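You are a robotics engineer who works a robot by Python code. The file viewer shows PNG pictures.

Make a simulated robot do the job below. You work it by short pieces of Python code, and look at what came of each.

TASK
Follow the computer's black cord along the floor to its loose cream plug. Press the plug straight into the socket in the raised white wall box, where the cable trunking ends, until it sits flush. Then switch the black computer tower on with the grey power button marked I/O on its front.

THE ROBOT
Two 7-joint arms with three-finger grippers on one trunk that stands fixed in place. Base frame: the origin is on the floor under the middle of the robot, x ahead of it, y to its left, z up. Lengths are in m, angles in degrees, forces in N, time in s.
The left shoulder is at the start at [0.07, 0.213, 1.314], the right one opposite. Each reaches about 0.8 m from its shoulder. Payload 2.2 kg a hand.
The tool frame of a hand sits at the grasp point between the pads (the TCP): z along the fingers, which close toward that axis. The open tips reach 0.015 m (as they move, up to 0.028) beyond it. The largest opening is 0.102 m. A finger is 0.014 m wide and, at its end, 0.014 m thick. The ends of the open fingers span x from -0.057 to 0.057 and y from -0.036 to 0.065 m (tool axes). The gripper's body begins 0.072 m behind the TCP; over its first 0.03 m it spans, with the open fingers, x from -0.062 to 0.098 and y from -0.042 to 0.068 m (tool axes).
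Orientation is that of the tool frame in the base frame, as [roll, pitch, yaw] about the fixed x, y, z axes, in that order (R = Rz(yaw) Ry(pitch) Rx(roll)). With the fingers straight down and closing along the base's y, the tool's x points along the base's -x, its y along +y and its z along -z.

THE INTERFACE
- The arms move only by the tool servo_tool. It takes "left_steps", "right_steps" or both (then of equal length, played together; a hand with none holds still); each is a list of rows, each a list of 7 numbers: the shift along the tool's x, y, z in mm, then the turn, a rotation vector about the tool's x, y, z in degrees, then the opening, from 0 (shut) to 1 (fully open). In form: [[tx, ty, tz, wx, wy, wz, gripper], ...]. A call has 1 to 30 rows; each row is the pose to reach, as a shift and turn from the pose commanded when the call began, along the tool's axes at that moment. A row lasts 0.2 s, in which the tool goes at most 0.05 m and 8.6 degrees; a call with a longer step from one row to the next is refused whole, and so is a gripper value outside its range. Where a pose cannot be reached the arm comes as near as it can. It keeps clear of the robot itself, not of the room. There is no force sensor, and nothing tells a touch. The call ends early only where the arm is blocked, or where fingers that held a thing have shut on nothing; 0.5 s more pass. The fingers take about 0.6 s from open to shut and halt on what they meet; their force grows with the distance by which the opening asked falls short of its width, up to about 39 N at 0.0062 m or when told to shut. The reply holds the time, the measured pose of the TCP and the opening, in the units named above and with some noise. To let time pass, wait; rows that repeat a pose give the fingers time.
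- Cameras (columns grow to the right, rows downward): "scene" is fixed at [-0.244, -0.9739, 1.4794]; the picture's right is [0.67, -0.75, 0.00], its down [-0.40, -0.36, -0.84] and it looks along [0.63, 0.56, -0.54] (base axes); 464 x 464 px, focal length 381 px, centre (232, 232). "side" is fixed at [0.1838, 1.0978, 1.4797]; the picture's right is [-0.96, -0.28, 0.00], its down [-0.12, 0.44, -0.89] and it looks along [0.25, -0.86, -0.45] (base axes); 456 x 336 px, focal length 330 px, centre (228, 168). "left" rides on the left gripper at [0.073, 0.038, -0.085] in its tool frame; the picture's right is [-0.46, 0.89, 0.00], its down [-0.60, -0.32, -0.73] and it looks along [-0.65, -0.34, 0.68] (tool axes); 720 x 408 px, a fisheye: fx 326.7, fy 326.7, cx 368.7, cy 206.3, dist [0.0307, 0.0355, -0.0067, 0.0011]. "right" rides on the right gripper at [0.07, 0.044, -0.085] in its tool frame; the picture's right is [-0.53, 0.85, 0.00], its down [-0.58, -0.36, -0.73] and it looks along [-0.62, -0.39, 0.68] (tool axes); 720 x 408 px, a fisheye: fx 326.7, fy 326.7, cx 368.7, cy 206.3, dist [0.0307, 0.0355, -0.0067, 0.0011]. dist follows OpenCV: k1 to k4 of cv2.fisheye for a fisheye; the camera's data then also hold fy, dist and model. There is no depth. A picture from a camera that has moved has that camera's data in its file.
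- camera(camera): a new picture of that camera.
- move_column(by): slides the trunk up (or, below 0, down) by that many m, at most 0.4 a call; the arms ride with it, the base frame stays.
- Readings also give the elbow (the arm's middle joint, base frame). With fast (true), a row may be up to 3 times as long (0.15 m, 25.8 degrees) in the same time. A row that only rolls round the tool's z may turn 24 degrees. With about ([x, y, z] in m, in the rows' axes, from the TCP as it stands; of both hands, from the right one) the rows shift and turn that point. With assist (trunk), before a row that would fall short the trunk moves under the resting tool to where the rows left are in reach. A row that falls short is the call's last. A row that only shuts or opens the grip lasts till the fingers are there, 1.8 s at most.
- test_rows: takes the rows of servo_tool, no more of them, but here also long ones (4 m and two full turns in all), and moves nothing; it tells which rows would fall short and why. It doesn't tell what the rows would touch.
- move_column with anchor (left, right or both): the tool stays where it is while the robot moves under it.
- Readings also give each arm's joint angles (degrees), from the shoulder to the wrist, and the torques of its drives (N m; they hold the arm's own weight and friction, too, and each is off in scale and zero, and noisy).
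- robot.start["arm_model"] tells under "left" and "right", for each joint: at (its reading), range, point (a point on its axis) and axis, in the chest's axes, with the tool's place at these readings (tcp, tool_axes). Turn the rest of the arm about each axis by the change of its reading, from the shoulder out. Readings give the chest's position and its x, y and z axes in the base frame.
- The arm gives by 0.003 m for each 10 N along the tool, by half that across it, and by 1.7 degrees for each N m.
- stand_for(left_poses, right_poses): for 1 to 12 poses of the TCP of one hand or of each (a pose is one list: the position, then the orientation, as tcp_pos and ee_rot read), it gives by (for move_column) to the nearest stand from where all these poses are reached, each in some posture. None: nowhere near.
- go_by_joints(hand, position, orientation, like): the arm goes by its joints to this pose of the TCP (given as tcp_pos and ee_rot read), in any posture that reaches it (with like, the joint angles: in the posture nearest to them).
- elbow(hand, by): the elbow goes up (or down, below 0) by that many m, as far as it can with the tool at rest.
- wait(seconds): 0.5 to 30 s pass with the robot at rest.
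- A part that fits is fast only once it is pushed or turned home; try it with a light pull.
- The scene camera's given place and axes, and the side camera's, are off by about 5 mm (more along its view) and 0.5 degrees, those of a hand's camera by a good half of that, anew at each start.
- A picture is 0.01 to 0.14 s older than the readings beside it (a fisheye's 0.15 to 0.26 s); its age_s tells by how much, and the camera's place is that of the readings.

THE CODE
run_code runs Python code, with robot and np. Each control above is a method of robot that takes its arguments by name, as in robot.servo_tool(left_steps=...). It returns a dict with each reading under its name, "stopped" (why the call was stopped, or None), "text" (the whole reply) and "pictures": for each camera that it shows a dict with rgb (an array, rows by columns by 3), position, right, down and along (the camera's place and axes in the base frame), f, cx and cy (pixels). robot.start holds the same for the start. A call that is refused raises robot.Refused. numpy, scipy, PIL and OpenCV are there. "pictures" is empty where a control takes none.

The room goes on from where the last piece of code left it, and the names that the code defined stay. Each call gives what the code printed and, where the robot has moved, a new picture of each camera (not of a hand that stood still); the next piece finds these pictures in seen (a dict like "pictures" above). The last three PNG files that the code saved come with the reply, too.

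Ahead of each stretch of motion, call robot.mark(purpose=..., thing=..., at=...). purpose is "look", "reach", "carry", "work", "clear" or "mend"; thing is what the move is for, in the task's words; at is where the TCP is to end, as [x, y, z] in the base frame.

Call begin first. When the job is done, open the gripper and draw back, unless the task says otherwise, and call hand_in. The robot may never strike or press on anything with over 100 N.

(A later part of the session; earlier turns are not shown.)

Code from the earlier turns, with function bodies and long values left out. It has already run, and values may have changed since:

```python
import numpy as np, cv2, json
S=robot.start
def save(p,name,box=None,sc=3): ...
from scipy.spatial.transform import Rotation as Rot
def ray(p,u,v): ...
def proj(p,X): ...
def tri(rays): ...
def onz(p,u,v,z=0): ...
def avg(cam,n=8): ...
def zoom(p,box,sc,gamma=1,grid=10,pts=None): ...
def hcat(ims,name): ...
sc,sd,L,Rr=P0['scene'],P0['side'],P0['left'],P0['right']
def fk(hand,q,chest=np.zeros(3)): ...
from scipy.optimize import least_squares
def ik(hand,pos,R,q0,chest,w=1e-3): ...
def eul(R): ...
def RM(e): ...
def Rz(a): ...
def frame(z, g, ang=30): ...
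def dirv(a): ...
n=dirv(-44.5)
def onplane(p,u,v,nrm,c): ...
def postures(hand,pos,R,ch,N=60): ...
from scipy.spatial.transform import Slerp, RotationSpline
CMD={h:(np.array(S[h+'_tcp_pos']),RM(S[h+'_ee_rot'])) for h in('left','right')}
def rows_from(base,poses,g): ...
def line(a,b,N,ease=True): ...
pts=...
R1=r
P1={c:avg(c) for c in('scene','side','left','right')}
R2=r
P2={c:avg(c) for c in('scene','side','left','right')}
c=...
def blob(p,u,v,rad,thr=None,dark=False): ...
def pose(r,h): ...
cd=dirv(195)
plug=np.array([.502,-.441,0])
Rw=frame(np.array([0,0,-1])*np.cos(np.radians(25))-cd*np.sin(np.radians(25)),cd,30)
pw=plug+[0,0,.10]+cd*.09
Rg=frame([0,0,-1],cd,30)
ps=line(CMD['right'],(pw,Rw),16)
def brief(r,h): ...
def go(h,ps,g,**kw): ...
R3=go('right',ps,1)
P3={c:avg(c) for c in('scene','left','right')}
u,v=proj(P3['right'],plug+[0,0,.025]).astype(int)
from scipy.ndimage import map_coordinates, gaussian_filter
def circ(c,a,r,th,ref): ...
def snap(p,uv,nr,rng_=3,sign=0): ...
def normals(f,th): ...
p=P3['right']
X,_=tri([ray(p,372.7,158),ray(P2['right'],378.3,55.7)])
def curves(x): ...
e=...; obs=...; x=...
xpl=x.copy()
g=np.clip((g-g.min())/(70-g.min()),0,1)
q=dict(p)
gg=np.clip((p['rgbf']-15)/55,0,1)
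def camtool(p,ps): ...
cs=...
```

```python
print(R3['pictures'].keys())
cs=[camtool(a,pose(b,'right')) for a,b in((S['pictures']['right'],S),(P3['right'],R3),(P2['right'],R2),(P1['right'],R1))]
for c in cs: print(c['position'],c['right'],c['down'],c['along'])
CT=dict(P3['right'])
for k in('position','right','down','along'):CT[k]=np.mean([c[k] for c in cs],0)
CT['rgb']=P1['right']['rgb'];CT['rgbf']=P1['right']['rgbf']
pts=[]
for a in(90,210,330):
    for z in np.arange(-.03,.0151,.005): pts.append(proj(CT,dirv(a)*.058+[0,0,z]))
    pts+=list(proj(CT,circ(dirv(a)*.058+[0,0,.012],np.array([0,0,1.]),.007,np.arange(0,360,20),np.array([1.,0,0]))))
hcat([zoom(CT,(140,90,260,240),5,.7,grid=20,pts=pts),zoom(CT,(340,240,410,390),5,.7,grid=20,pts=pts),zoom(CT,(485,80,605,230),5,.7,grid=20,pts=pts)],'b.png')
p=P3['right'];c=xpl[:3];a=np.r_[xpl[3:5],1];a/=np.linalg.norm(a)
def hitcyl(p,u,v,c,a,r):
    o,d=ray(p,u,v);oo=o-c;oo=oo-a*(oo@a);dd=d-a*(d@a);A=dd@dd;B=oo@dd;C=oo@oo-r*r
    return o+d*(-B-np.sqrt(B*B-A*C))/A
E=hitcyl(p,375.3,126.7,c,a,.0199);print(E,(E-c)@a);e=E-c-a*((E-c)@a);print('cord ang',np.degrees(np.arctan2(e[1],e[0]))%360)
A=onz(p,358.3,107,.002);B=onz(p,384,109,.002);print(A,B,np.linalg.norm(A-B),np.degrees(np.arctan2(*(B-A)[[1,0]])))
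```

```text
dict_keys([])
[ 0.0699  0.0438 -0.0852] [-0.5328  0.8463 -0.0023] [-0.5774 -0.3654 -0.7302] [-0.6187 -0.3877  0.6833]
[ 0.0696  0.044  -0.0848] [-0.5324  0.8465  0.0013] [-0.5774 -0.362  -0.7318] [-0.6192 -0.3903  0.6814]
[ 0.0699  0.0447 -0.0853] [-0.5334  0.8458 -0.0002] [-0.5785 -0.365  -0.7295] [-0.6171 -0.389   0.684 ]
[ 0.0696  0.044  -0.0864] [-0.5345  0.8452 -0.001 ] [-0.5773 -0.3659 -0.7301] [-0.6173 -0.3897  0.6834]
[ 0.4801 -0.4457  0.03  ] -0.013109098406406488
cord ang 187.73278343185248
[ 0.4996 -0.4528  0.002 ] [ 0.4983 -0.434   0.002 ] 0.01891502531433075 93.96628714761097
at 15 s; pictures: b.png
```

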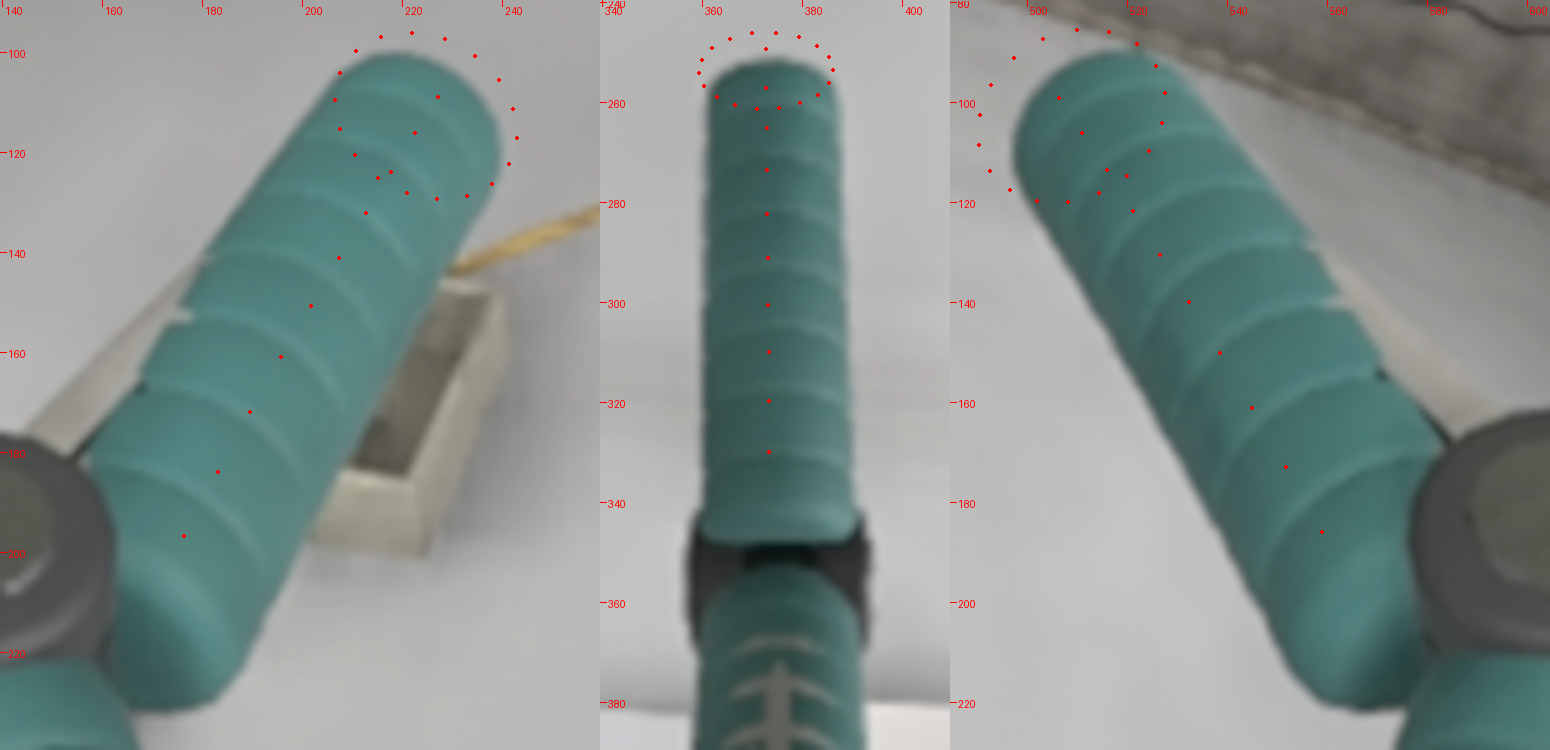

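```python
def orth(M):
    U,_,V=np.linalg.svd(M);return U@V
RcT=orth(np.c_[CT['right'],CT['down'],CT['along']]);tcT=np.array([.0698,.0441,-.0852])
def toolpose(p):
    R=orth(np.c_[p['right'],p['down'],p['along']])@RcT.T;return (p['position']-R@tcT,R)
def bez(pts,Ra,Rb,N,rfrac=1.,ease=.7):
    from math import comb
    t=np.arange(1,N+1)/N;t=(1-ease)*t+ease*(3*t**2-2*t**3);k=len(pts)-1
    sl=Slerp([0,1],Rot.from_matrix([Ra,Rb]))
    return [(sum(comb(k,i)*ti**i*(1-ti)**(k-i)*np.array(pts[i]) for i in range(k+1)),sl(min(ti/rfrac,1)).as_matrix()) for ti in t]
CMD['right']=toolpose(P3['right']);print(CMD['right'][0])
Rg=frame([0,0,-1],dirv(187),30);pg=np.array([.500,-.444,.051])
ps=bez([CMD['right'][0],pg+[-.012,-.002,.06],pg+[0,0,.045],pg],CMD['right'][1],Rg,10,.75)
gs=np.linspace(1,.6,11)[1:]
for (P,R),g in zip(ps,gs):
    rr=.051*g;zt=.028-(.055-np.sqrt(.055**2-(rr-.016)**2))
    T=[P+R@(dirv(a)*(rr+.007)+[0,0,zt]) for a in(90,210,330)]
    print([(round(np.linalg.norm((t-pg)[:2]),3),round(t[2],3)) for t in T])
R4=go('right',ps,gs)
P4={c:avg(c,12) for c in('scene','left','right')}
hcat([zoom(P4['right'],(220,80,520,320),4,.7,grid=20)],'a.png')
hcat([zoom(P4['left'],(130,70,240,180),8,.6,grid=10)],'b.png')
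```

```text
[ 0.4153 -0.466   0.0989]
[(np.float64(0.107), np.float64(0.074)), (np.float64(0.019), np.float64(0.107)), (np.float64(0.107), np.float64(0.074))]
[(np.float64(0.092), np.float64(0.076)), (np.float64(0.004), np.float64(0.104)), (np.float64(0.092), np.float64(0.075))]
[(np.float64(0.076), np.float64(0.077)), (np.float64(0.012), np.float64(0.099)), (np.float64(0.077), np.float64(0.076))]
[(np.float64(0.063), np.float64(0.075)), (np.float64(0.026), np.float64(0.092)), (np.float64(0.065), np.float64(0.075))]
[(np.float64(0.054), np.float64(0.071)), (np.float64(0.035), np.float64(0.081)), (np.float64(0.055), np.float64(0.071))]
[(np.float64(0.049), np.float64(0.064)), (np.float64(0.04), np.float64(0.069)), (np.float64(0.049), np.float64(0.064))]
[(np.float64(0.045), np.float64(0.054)), (np.float64(0.041), np.float64(0.054)), (np.float64(0.045), np.float64(0.054))]
[(np.float64(0.042), np.float64(0.043)), (np.float64(0.041), np.float64(0.043)), (np.float64(0.042), np.float64(0.043))]
[(np.float64(0.04), np.float64(0.032)), (np.float64(0.04), np.float64(0.032)), (np.float64(0.04), np.float64(0.032))]
[(np.float64(0.038), np.float64(0.025)), (np.float64(0.038), np.float64(0.025)), (np.float64(0.038), np.float64(0.025))]
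stopped: None t 17.0
  right_tcp_pos [0.4999, -0.4424, 0.0501]
  right_ee_rot [179.6, -0.3, -142.8]
  right_width 0.0589
  right_joint angles [43.7, 44.8, -51.7, 50.2, 64.4, -72.6, -38.6]
  right_joint torques [12.65, 5.93, 4.38, 1.95, -0.08, -0.07, 0.06]
  right_elbow [0.2426, -0.4139, 0.3585]
  right joints allow a turn about the tool's z of [220.0, -130.0]
  chest position [-0.0004, 0.0008, 0.515]
  err mm [-0.1  1.6 -0.9] deg [0.1381 0.4806 0.199 ]
at 17 s; pictures: scene, right, side, a.png, b.png
```

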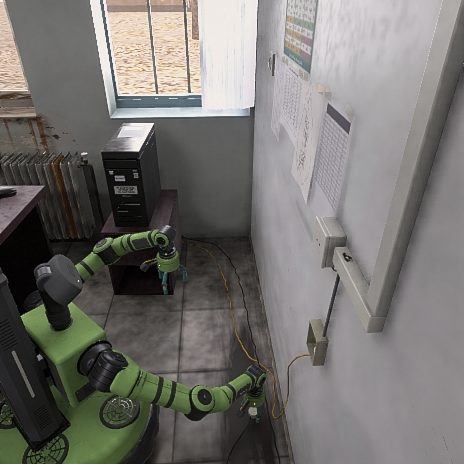

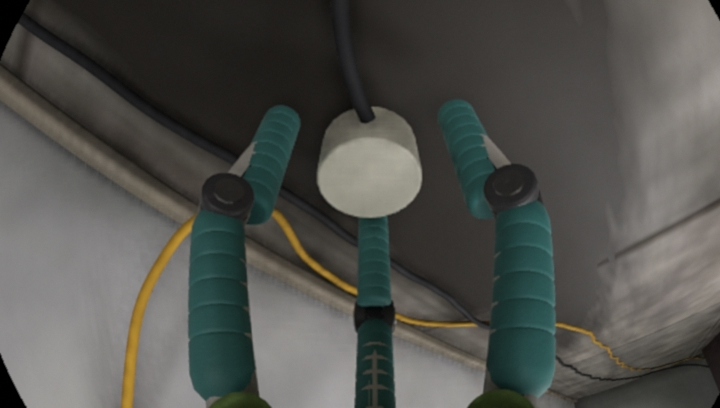

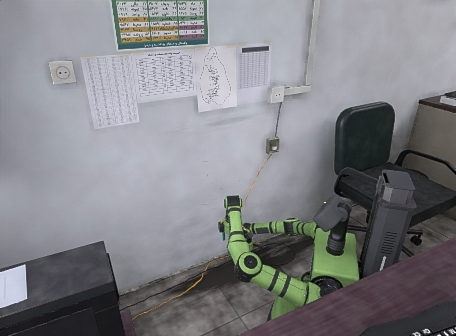

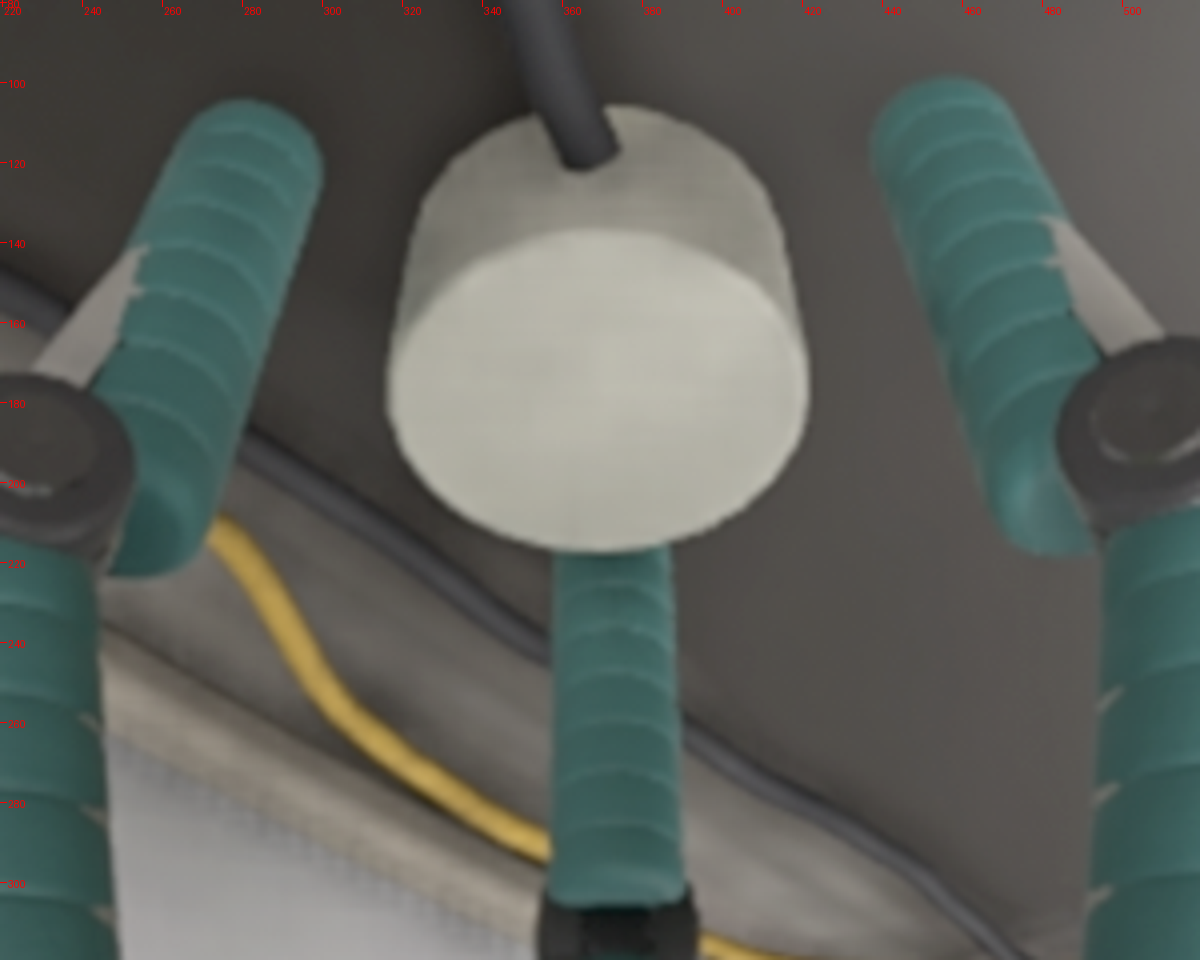

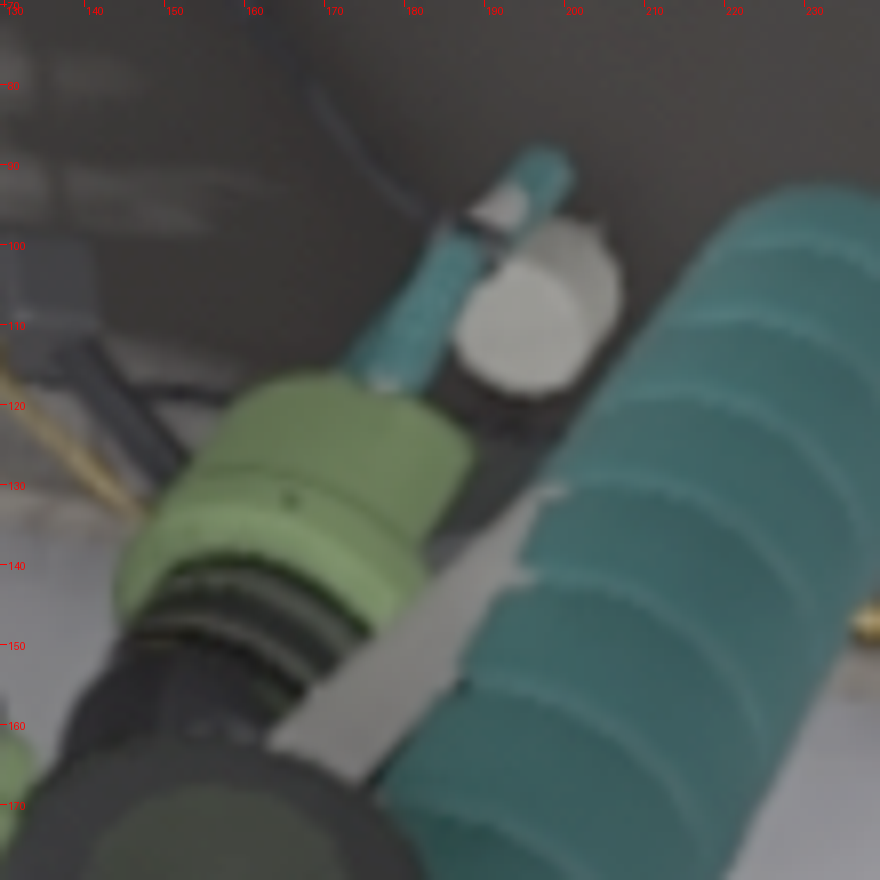

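```python
def intool(p):
    q=dict(p);q['position']=tcT.copy();q['right'],q['down'],q['along']=RcT.T;return q
def fitplug(views,x,fix=None,up=1,its=4,first=4):
    # views: (pic, angles on the back rim, angles on the front rim)
    x=np.array(x,float);free=[i for i in range(7) if not fix or i not in fix]
    def curves(x):
        c=x[:3];a=np.array([x[3],x[4],up*1.]);a/=np.linalg.norm(a);out=[]
        for pp,tht,thb in views:
            ref=pp['position']-c
            out.append((pp,lambda th,pp=pp,ref=ref:proj(pp,circ(c,a,x[5],th,ref)),tht))
            if thb is not None: out.append((pp,lambda th,pp=pp,ref=ref:proj(pp,circ(c-a*x[6],a,x[5],th,ref)),thb))
        return out
    for it in range(its):
        obs=[]
        for pp,f,th in curves(x):
            uv,nr=normals(f,th);e,st=snap(pp,uv,nr,first if it==0 else 1.5);obs.append((e,nr))
        def F(y):
            z=x.copy();z[free]=y
            return np.concatenate([((f(th)-e)*nr).sum(1) for (pp,f,th),(e,nr) in zip(curves(z),obs)])
        res=least_squares(F,x[free],loss='soft_l1',f_scale=.3,x_scale=np.array([.001]*3+[.02]*2+[.001]*2)[free]);x[free]=res.x
    return x,np.std(res.fun),obs
tt=np.arange(0,360,6.);tb=np.r_[-66:-20:5.,25:70:5.]
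x,e,obs=fitplug([(P3['right'],tt,tb),(P4['right'],tt,tb)],xpl);print(x,e)
T4=intool(P4['right'])
for rr in(.0195,.02):
    x,e,obs=fitplug([(T4,tt,tb)],[0,0,.008,0,0,rr,.0228],fix=[5],up=-1,first=6);print(x,e)
    E=hitcyl(T4,365.5,117,x[:3],np.r_[x[3:5],-1]/np.linalg.norm(np.r_[x[3:5],-1]),rr);print(E)
pts=list(np.r_[obs[0][0],obs[1][0]])
for a_ in(90,210,330):
    for z in np.arange(-.014,.0261,.005): pts.append(proj(T4,dirv(a_)*.0376+[0,0,z]))
hcat([zoom(T4,(220,80,520,320),4,.7,grid=20,pts=pts)],'a.png')
```

```text
[ 0.5056 -0.4408  0.0406 -0.0168 -0.0081  0.0209  0.0234] 0.6803923451299536
[0.0002 0.0006 0.0042 0.0188 0.0253 0.0195 0.0227] 0.467009963683743
[0.017  0.0095 0.0186]
[-0.0016 -0.0005  0.0065  0.0186  0.0258  0.02    0.0233] 0.4663502109775871
[0.0157 0.0086 0.0212]
at 17 s; pictures: a.png
```

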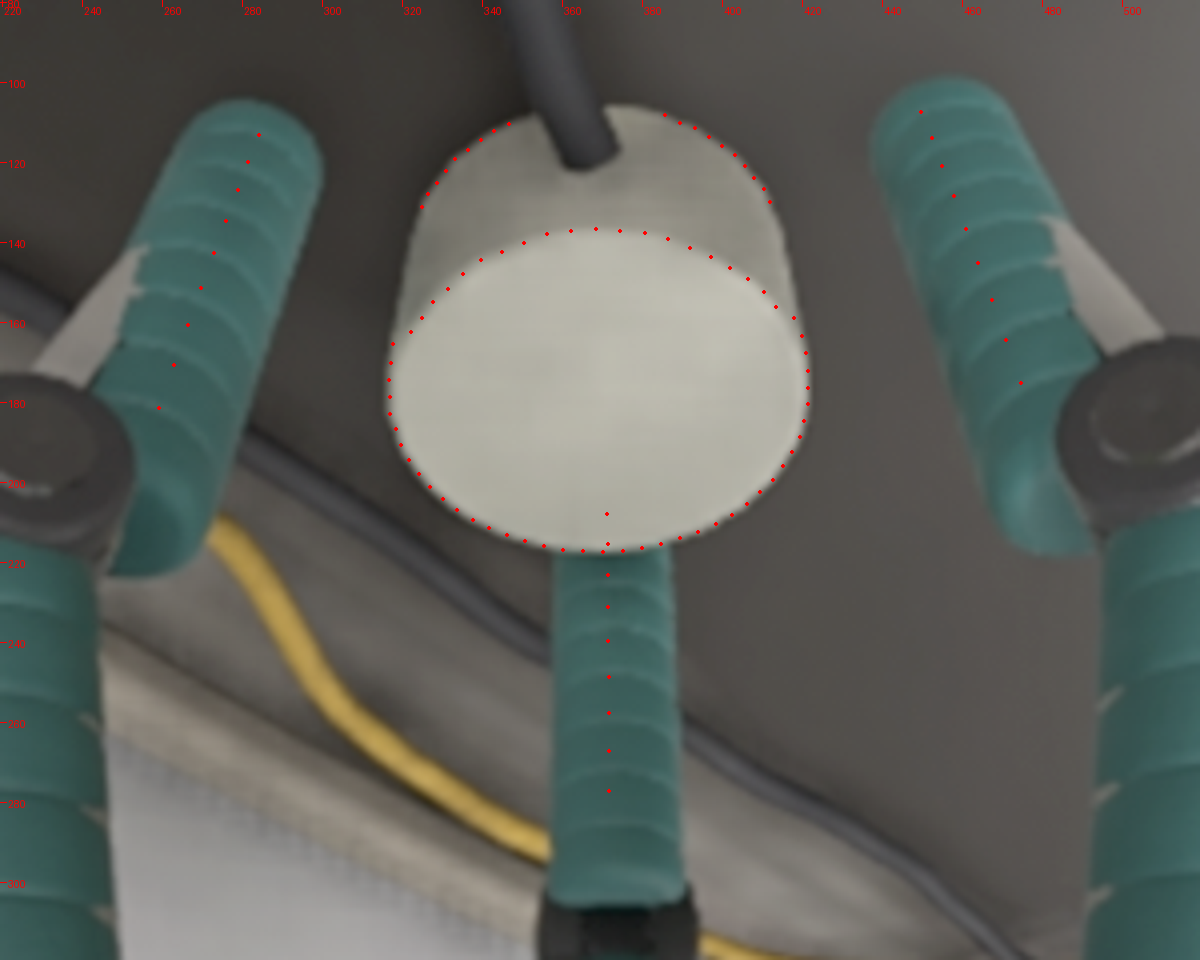

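```python
P,R=CMD['right'];Pn=P+R@np.array([-.0022,-.0012,0])
ps=[(P+(Pn-P)*t,R) for t in(.7,1,1,1,1,1)]
R5=go('right',ps,[.54,.48,.43,.38,.3,0])
P5={c:avg(c,12) for c in('left','right')}
T5=intool(P5['right'])
tt5=np.r_[-40:41:5.,80:165:5.,195:281:5.];tb5=np.r_[-42:-20:4.,18:42:4.]
x5,e,obs=fitplug([(T5,tt5,tb5)],[0,0,.007,0,0,.02,.0233],fix=[5],up=-1,first=5);print(x5,e)
hcat([zoom(T5,(270,80,470,260),5,.7,grid=20,pts=np.r_[obs[0][0],obs[1][0]])],'a.png')
hcat([zoom(P5['left'],(160,80,230,150),12,.6,grid=10)],'b.png')
```

```text
stopped: None t 18.8
  right_tcp_pos [0.5025, -0.4415, 0.0518]
  right_ee_rot [179.7, -0.3, -142.8]
  right_width 0.0362
  right_joint angles [44.0, 44.6, -51.7, 49.8, 64.4, -72.8, -38.8]
  right_joint torques [13.15, 6.16, 4.14, 1.75, -0.02, -0.16, 0.05]
  right_elbow [0.2435, -0.4103, 0.3615]
  right joints allow a turn about the tool's z of [220.0, -130.0]
  chest position [-0.0004, 0.0008, 0.515]
  err mm [0.0208 2.1344 0.8   ] deg [0.0583 0.4202 0.1992]
[-0.0004  0.0007  0.0062  0.0508  0.0485  0.02    0.025 ] 0.492780437083026
at 19 s; pictures: scene, right, side, a.png, b.png
```

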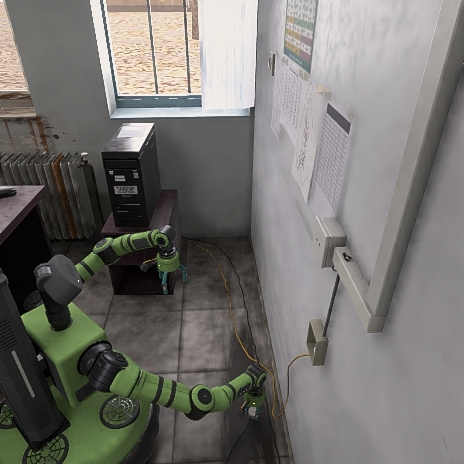

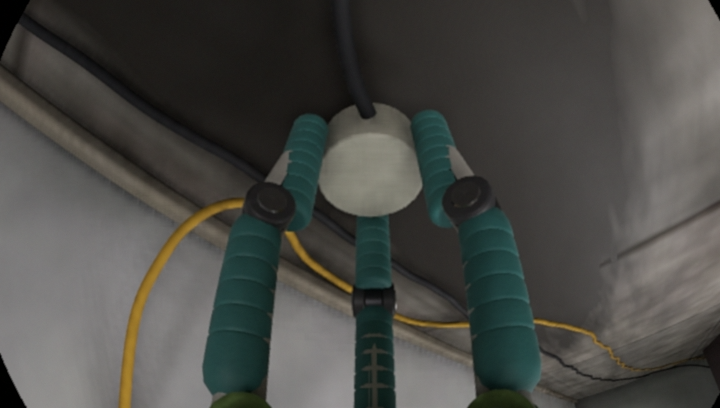

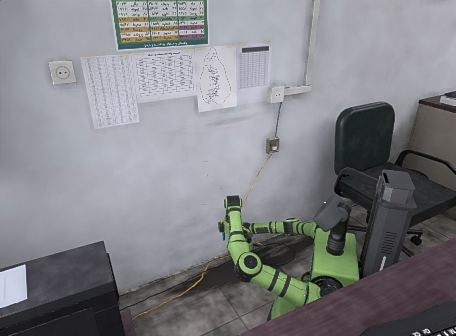

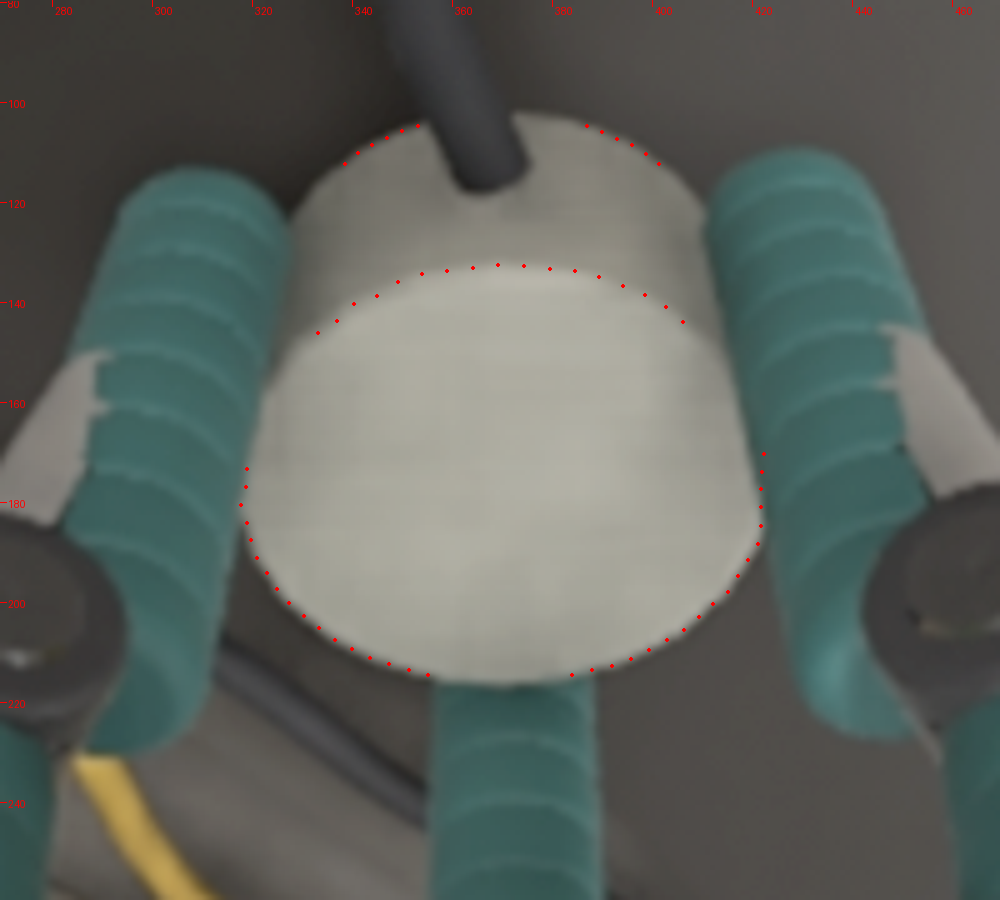

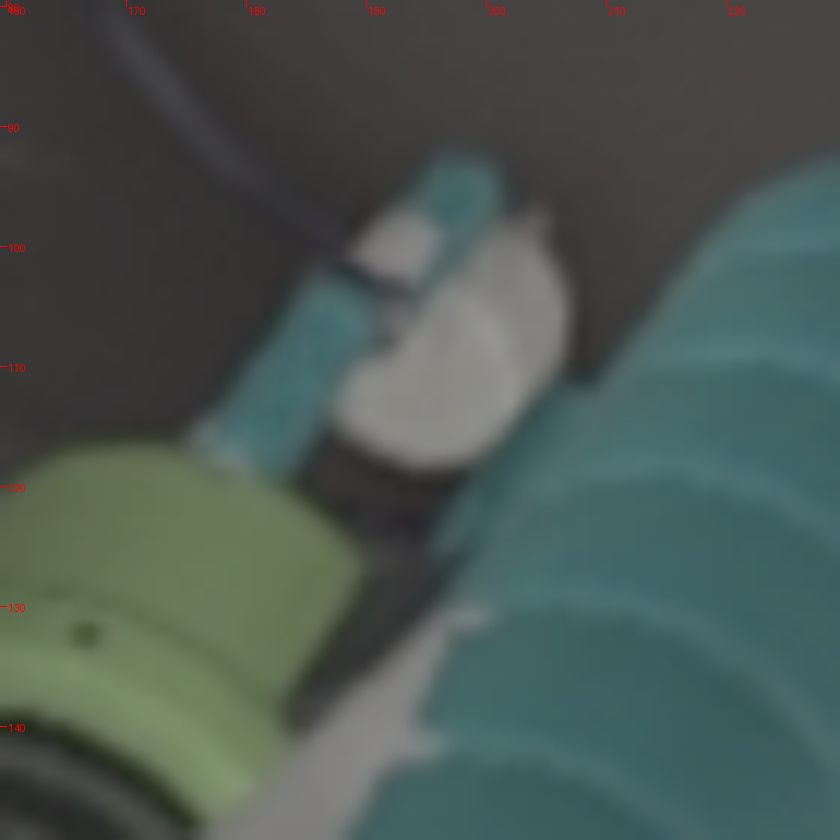

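```python
hA=blob(P1['right'],134.8,374.3,6,dark=True);hB=blob(P1['right'],116.9,369.3,6,dark=True);print(hA,hB)
lA=blob(L,69.7,178,3,dark=True);lB=blob(L,62.5,176.3,3,dark=True)
A=tri([ray(sc,316.5,239.2),ray(P1['right'],*hA),ray(L,*lA)]);B=tri([ray(sc,319,244),ray(P1['right'],*hB),ray(L,*lB)]);print(A,B,np.linalg.norm(A[0]-B[0]))
s=(A[0]+B[0])/2;print(s,s@n)
Ri=frame(n,[0,0,-1],30)
qg=np.array(R5['right_joint angles'])
for dz in(.4,.6,.7):
    up=np.array([0,0,dz]);ch=np.array([0,0,.515])
    pre=s-n*.14-up+[0,0,-.02]
    P,R=CMD['right']
    ps=bez([P,P+[0,0,.12],pre+[.03,.03,-.1],pre],R,Ri,22)+line((pre,Ri),(s-n*.03-up,Ri),4)
    print(dz,robot.test_rows(right_steps=rows_from(CMD['right'],ps,0))['text'])
    q=qg
    for i,(P_,R_) in enumerate(ps):
        q,e=ik('right',P_,R_,q,ch)
        if i%4==1: print('  ',P_,q.round(),round(e,4),fk('right',q,ch)[2][3])
```

```text
[134.8092 374.353 ] [116.9773 369.4445]
(array([ 0.4081, -0.6494,  1.0166]), [0.009381427257340522, 0.005151326937428697, 0.007381510237654664]) (array([ 0.395 , -0.6634,  1.0165]), [0.00905619859322987, 0.005037525862153258, 0.0070917112337900755]) 0.01914172693629312
[ 0.4015 -0.6564  1.0165] 0.7464687981717479
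0.4 right hand would fall short: row 17, 18, 19, 20, 21, 22 (row 17: joint 4 at its end (1 is at the shoulder); short by 0.017 m and 4.0 degrees; another posture of the arm reaches the last pose; with assist the robot looks for a place from which the rows are in reach)
   [ 0.5015 -0.4441  0.0678] [ 41.  50. -51.  61.  63. -71. -31.] 0.0 [ 0.2212 -0.4301  0.3669]
   [ 0.4828 -0.4535  0.1496] [ 31.  69. -46.  94.  57. -64.  -5.] 0.0 [ 0.1524 -0.4875  0.4158]
   [ 0.4301 -0.4808  0.2913] [ 29. 102. -49. 125.  44. -52.  33.] 0.0 [ 0.0674 -0.5131  0.5591]
   [ 0.3634 -0.5173  0.4457] [ 49. 130. -60. 142.  32. -46.  53.] 0.0 [-0.0521 -0.4609  0.6398]
   [ 0.3172 -0.5459  0.5535] [ 53. 146. -57. 143.  21. -41.  71.] 0.1074 [-0.1103 -0.4021  0.6688]
   [ 0.3017 -0.5583  0.5965] [ 58. 146. -57. 143.  15. -47.  77.] 0.125 [-0.1231 -0.402   0.6524]
   [ 0.3801 -0.6354  0.6165] [ 47. 130. -49. 122.  15. -45.  74.] 0.0 [-0.0485 -0.4571  0.6503]
0.6 every row is in reach
   [ 0.5015 -0.4441  0.0667] [ 41.  50. -51.  61.  63. -71. -31.] 0.0 [ 0.2215 -0.4296  0.3664]
   [ 0.4828 -0.4535  0.1269] [ 29.  67. -47.  91.  55. -62.  -5.] 0.0 [ 0.1545 -0.4827  0.405 ]
   [ 0.4301 -0.4808  0.2095] [ 17.  93. -50. 119.  27. -48.  42.] 0.0 [ 0.0892 -0.5157  0.5155]
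   [ 0.3634 -0.5173  0.2939] [ 25. 112. -73. 136. -13. -58.  88.] 0.0 [ 0.0404 -0.5029  0.5991]
   [ 0.3172 -0.5459  0.3609] [ 30. 119. -86. 142. -32. -75. 106.] 0.0 [ 0.0106 -0.4904  0.6222]
   [ 0.3017 -0.5583  0.3965] [ 33. 120. -89. 142. -36. -85. 111.] 0.0 [ 0.0024 -0.4891  0.6208]
   [ 0.3801 -0.6354  0.4165] [ 35. 115. -75. 122. -25. -65. 107.] 0.0 [ 0.0181 -0.499   0.6014]
0.7 every row is in reach
   [ 0.5015 -0.4441  0.0662] [ 41.  50. -51.  61.  63. -71. -31.] 0.0 [ 0.2216 -0.4294  0.3662]
   [ 0.4828 -0.4535  0.1156] [ 29.  66. -47.  89.  54. -61.  -6.] 0.0 [ 0.1557 -0.48    0.3995]
   [ 0.4301 -0.4808  0.1687] [ 11.  88. -48. 115.  21. -47.  44.] 0.0 [ 0.0955 -0.5137  0.4851]
   [ 0.3634 -0.5173  0.218 ] [  6. 100. -65. 127. -23. -63.  95.] 0.0 [ 0.079  -0.5148  0.5441]
   [ 0.3172 -0.5459  0.2646] [  4. 101. -74. 129. -38. -87. 114.] 0.0 [ 0.0755 -0.5145  0.5477]
   [ 0.3017 -0.5583  0.2965] [  4. 101. -76. 129. -41. -99. 119.] 0.0 [ 0.0745 -0.5148  0.5445]
   [ 0.3801 -0.6354  0.3165] [ 10. 101. -66. 112. -34. -76. 118.] 0.0 [ 0.0754 -0.5143  0.5496]
at 19 s; pictures: scene, side
```

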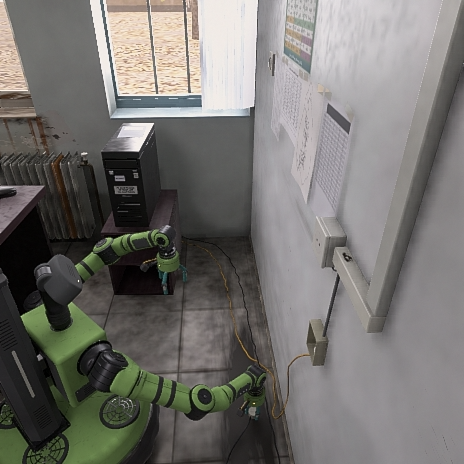

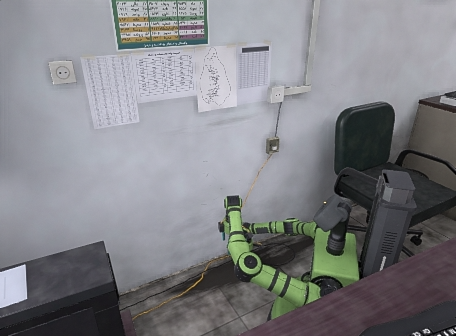

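```python
w=np.array([-n[1],n[0],0])
pre=s-n*.13+w*.025+[0,0,-.015]
robot.mark(purpose='carry',thing='cream plug to the socket in the white wall box',at=[float(v) for v in pre])
P,R=CMD['right'];pl=pre-[0,0,.7]
ps=bez([P,P+[0,0,.12],pl+[.04,.04,-.07],pl],R,Ri,22)
t=robot.test_rows(right_steps=rows_from(CMD['right'],ps,0))['text'];print(t)
assert t.startswith('every')
R6=go('right',ps,0)
P6={c:avg(c,12) for c in('scene','side','left','right')}
for c in('scene','left'):
    u,v=proj(P6[c],pl+n*.03).astype(int);print(u,v)
u,v=proj(P6['scene'],pl+n*.03).astype(int);u2,v2=proj(P6['left'],pl+n*.03).astype(int)
hcat([zoom(P6['scene'],(u-30,v-30,u+30,v+30),10,.7),zoom(P6['left'],(u2-30,v2-30,u2+30,v2+30),10,.7)],'b.png')
hcat([zoom(P6['right'],(270,60,470,240),5,.7,grid=20)],'a.png')
```

```text
every row is in reach
stopped: None t 23.7
  right_tcp_pos [0.3273, -0.5458, 0.3019]
  right_ee_rot [-90.4, 60.0, -134.7]
  right_width 0.0362
  right_joint angles [2.0, 99.3, -68.3, 129.8, -38.1, -97.8, 113.6]
  right_joint torques [4.4, 11.58, 3.41, 1.47, -0.88, -1.54, 0.03]
  right_elbow [0.0806, -0.5151, 0.5357]
  right joints allow a turn about the tool's z of [60.0, -320.0]
  chest position [-0.0004, 0.0008, 0.515]
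  err mm [0.9896 1.6714 0.3543] deg [0.1404 0.1424 0.1464]
260 418
28 169
at 24 s; pictures: scene, right, side, b.png, a.png
```

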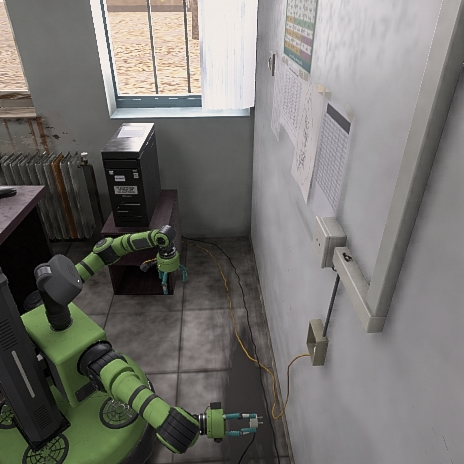

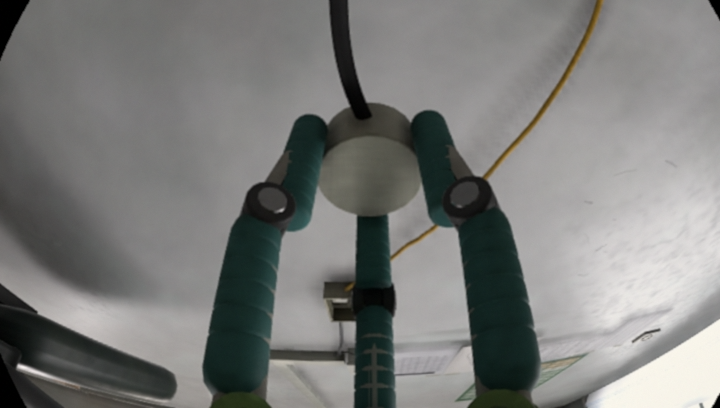

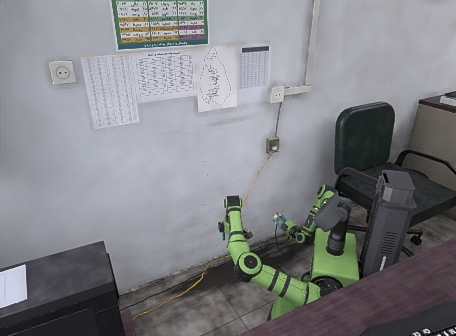

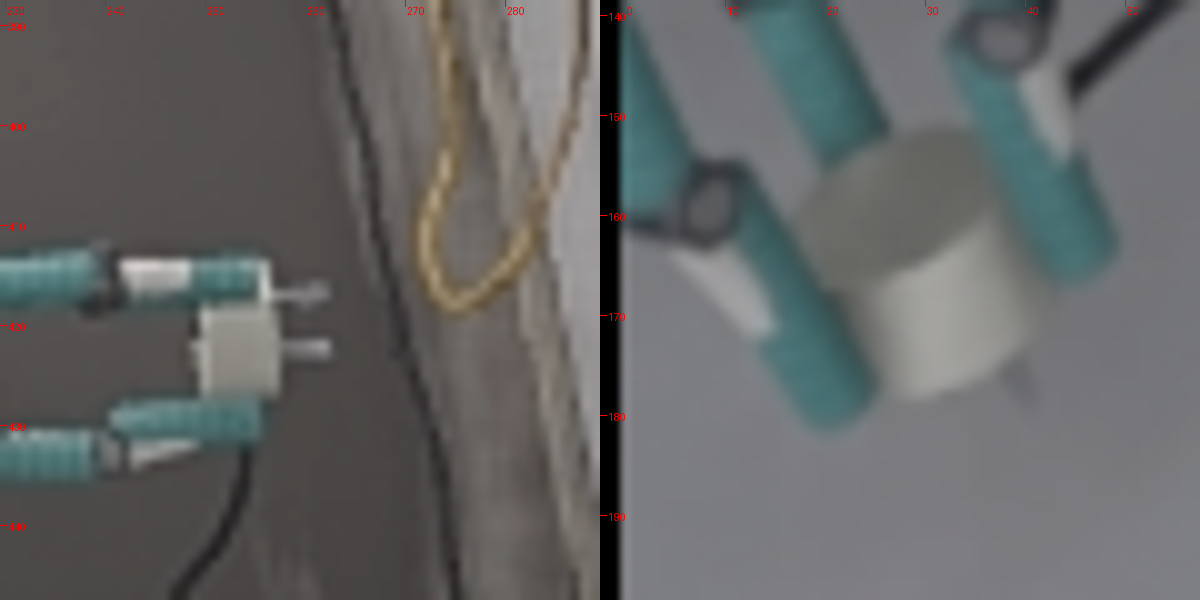

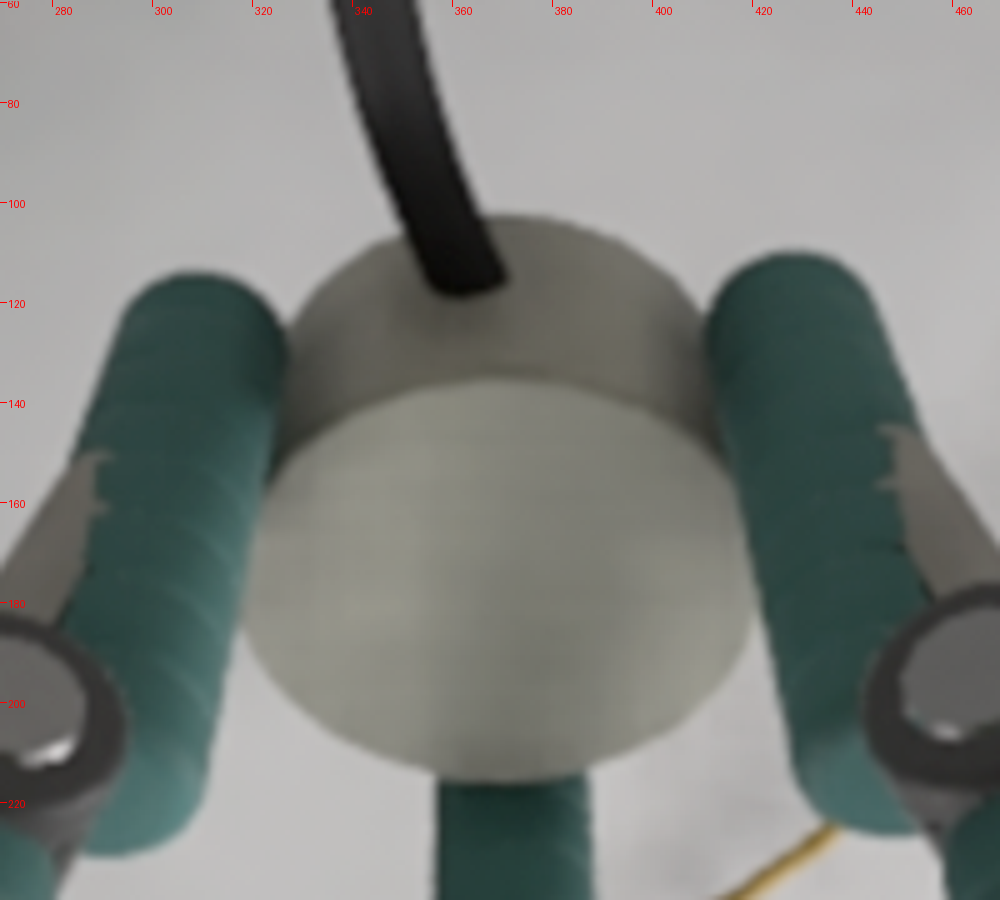

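```python
R7=robot.move_column(by=.4);brief(R7,'right')
P7={c:avg(c,12) for c in('scene','side','left','right')}
assert R7['right_width']>.03 and not R7['stopped']
R8=robot.move_column(by=.3);brief(R8,'right')
P8={c:avg(c,16) for c in('scene','side','left','right')}
CMD['right']=(CMD['right'][0]+[0,0,.7],CMD['right'][1])
ims=[]
for Pk,Rk in((P7,R7),(P8,R8)):
    u,v=proj(Pk['scene'],np.array(Rk['right_tcp_pos'])+n*.04).astype(int);ims.append(zoom(Pk['scene'],(u-25,v-25,u+45,v+35),10,.7))
hcat(ims,'b.png')
hcat([zoom(P7['right'],(300,70,440,230),5,.7,grid=20),zoom(P8['right'],(300,70,440,230),5,.7,grid=20)],'a.png')
```

```text
stopped: None t 29.1
  right_tcp_pos [0.3265, -0.5451, 0.7004]
  right_ee_rot [-90.4, 60.0, -134.7]
  right_width 0.0362
  right_joint angles [2.0, 99.3, -68.2, 129.8, -38.0, -97.8, 113.6]
  right_joint torques [3.6, 12.34, 3.84, 1.31, -0.93, -1.6, 0.07]
  right_elbow [0.0776, -0.5152, 0.9333]
  chest position [-0.0004, -0.0014, 0.9133]
stopped: None t 33.5
  right_tcp_pos [0.3271, -0.5458, 1.001]
  right_ee_rot [-90.4, 60.0, -134.6]
  right_width 0.0362
  right_joint angles [2.1, 99.3, -68.3, 129.8, -38.1, -97.8, 113.6]
  right_joint torques [3.64, 11.63, 3.26, 0.74, -1.01, -1.57, 0.08]
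  right_elbow [0.08, -0.5129, 1.2371]
  chest position [0.0009, -0.0009, 1.2149]
at 34 s; pictures: scene, right, left, side, b.png, a.png
```

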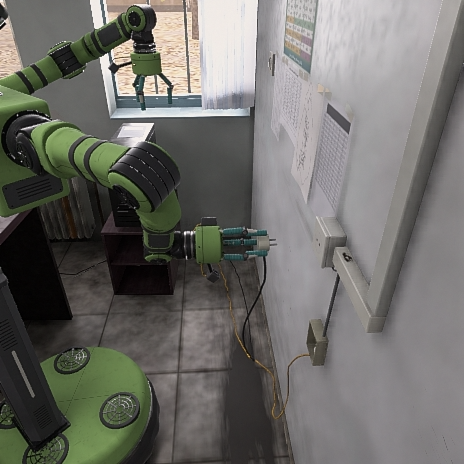

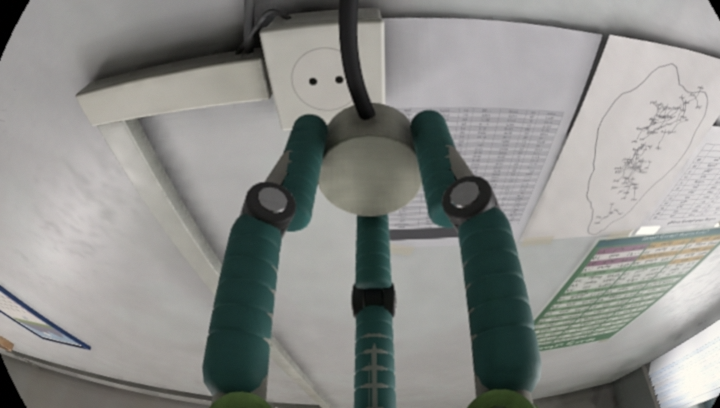

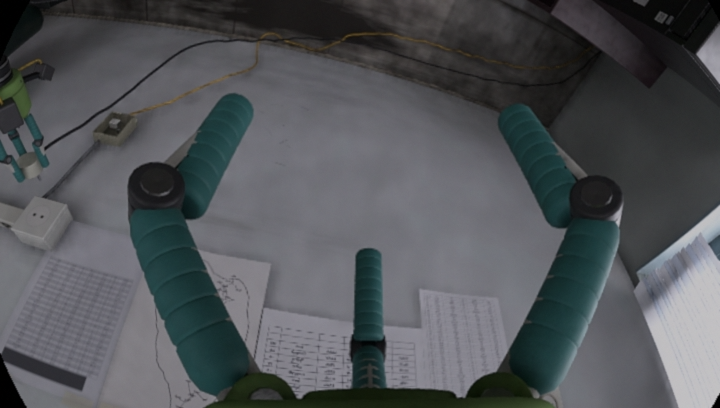

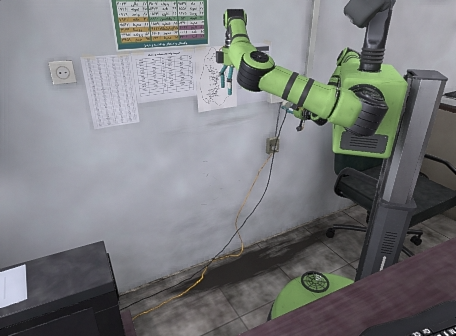

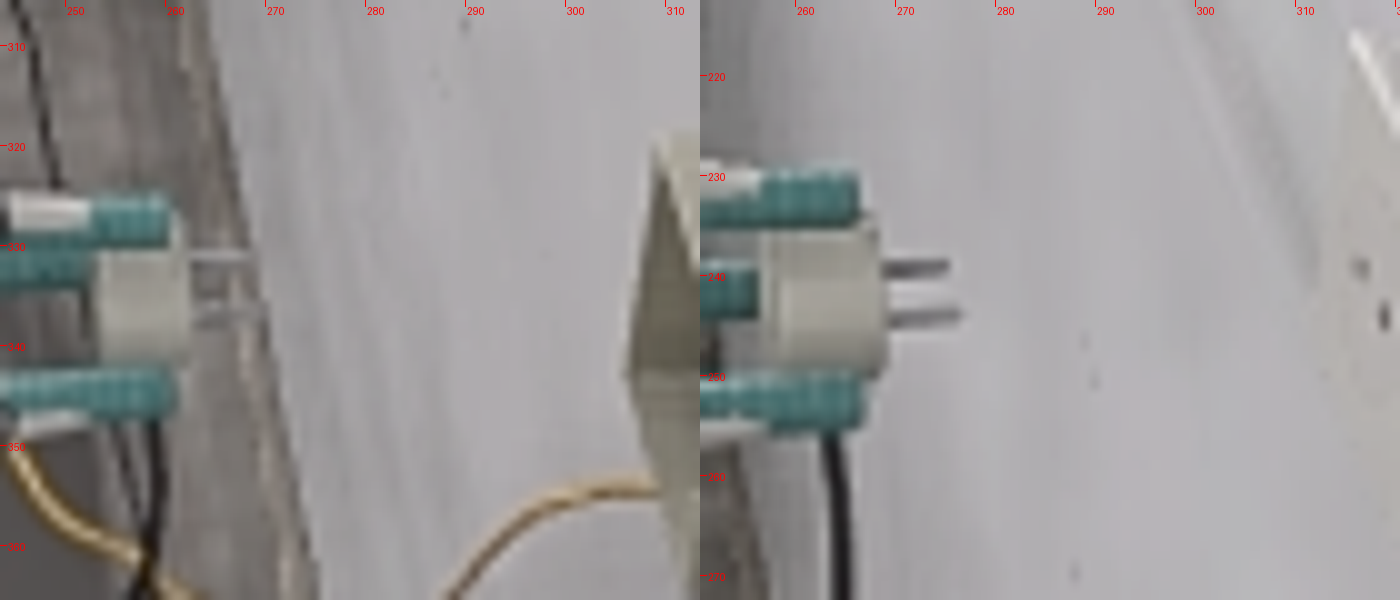

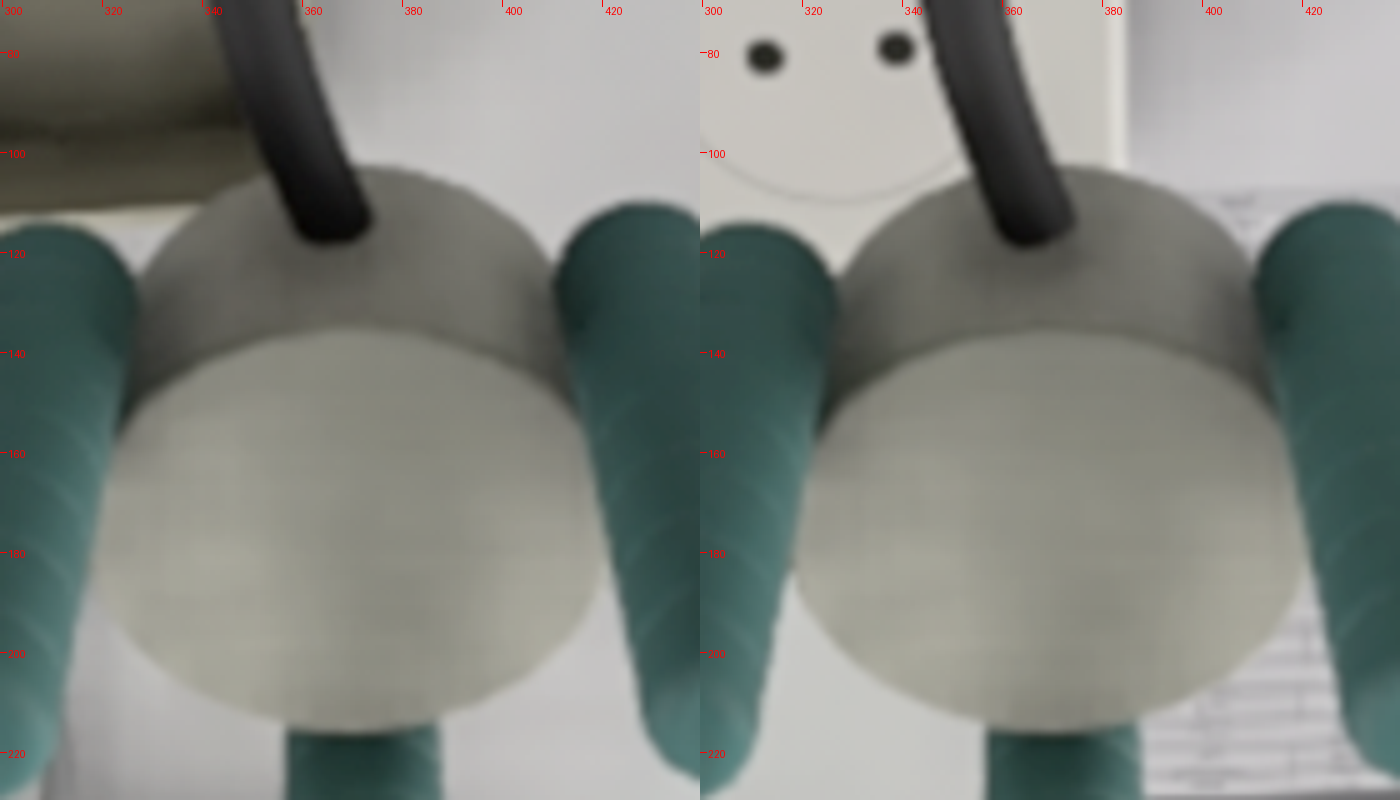

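```python
P8['scene']=avg('scene',30);P8['right']=avg('right',24)
hcat([zoom(P8['right'],(240,0,400,140),8,1,grid=10)],'a.png')
def pinrows(p,cols,v0,v1,dark=True):
    g=p['rgbf'].mean(2)
    print('   ',list(cols))
    for v in range(v0,v1): print(v,g[v,list(cols)].round().astype(int))
pinrows(P8['scene'],range(267,280),235,249)
pinrows(P8['scene'],range(313,323),235,249)
pinrows(P6['scene'],range(254,266),413,427)
hcat([zoom(P7['right'],(0,0,720,408),2,.8,grid=40)],'b.png')
```

```text
[267, 268, 269, 270, 271, 272, 273, 274, 275, 276, 277, 278, 279]
235 [125 124 149 145 146 147 148 148 147 149 149 149 149]
236 [107  89 150 145 145 146 148 147 147 149 149 149 150]
237 [113 103 152 149 148 149 150 150 148 150 149 149 150]
238 [117 115 144 161 153 150 151 147 144 154 149 149 150]
239 [120 124  82  64  70  72  75  76  80 155 151 150 151]
240 [125 129  70  57  60  84  95  99 124 155 152 150 151]
241 [130 132 128 171 170 168 164 161 157 152 151 149 151]
242 [128 129 123 156 158 159 160 159 157 154 153 151 152]
243 [128 128 115 159 154 151 140 134 131 129 155 154 153]
244 [124 126  99  88  86  86  84  85  86  88 136 155 154]
245 [118 119  92  65  87  99  99 117 125 130 159 157 155]
246 [106 104 112 166 162 163 163 162 160 160 158 156 156]
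247 [ 95  92 101 157 152 154 153 153 155 158 156 156 156]
248 [ 87  83  95 153 146 148 149 150 152 155 155 157 157]
    [313, 314, 315, 316, 317, 318, 319, 320, 321, 322]
235 [148 151 145 149 150 152 153 148 153 153]
236 [150 151 148 149 151 151 152 150 153 153]
237 [150 150 148 150 151 151 152 151 154 153]
238 [149 151 149 139 145 153 152 151 152 153]
239 [151 151 148 119 104 155 151 151 152 154]
240 [152 151 151 130 113 154 151 151 151 153]
241 [151 152 150 153 143 153 151 151 148 153]
242 [151 151 148 152 152 154 152 154 148 153]
243 [150 152 149 151 152 152 109 157 149 153]
244 [151 153 146 151 154 145  71 160 147 153]
245 [152 153 148 153 154 159  79 159 150 153]
246 [152 152 148 150 152 156 144 155 150 153]
247 [153 153 149 151 152 153 152 152 151 152]
248 [153 153 153 151 152 151 151 152 153 155]
    [254, 255, 256, 257, 258, 259, 260, 261, 262, 263, 264, 265]
413 [61 61 49 43 49 48 48 48 46 46 44 44]
414 [121 114 127  47  46  47  48  47  46  46  44  43]
415 [ 82  88 150  46  42  46  44  45  45  45  44  43]
416 [ 71  67 175  53  41  55  59  77  66  42  44  42]
417 [ 45  63 169 112  93  94  92  93  80  44  44  43]
418 [ 86  93 126  66  38  49  68  55  44  43  44  42]
419 [123 125 126  87  39  43  46  43  44  45  44  43]
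420 [114 116 117  96  40  44  46  44  45  45  44  43]
421 [111 112 115 110  41  40  42  43  46  40  44  43]
422 [108 109 111 106  80  84  93 110 117  46  42  43]
423 [106 107 109 107  59  65  70  74  80  49  42  43]
424 [104 108 109 110  43  37  39  39  41  41  42  43]
425 [100 100 102 103  38  40  43  43  42  43  43  43]
426 [92 92 92 95 40 41 43 43 43 43 43 42]
at 34 s; pictures: a.png, b.png
```

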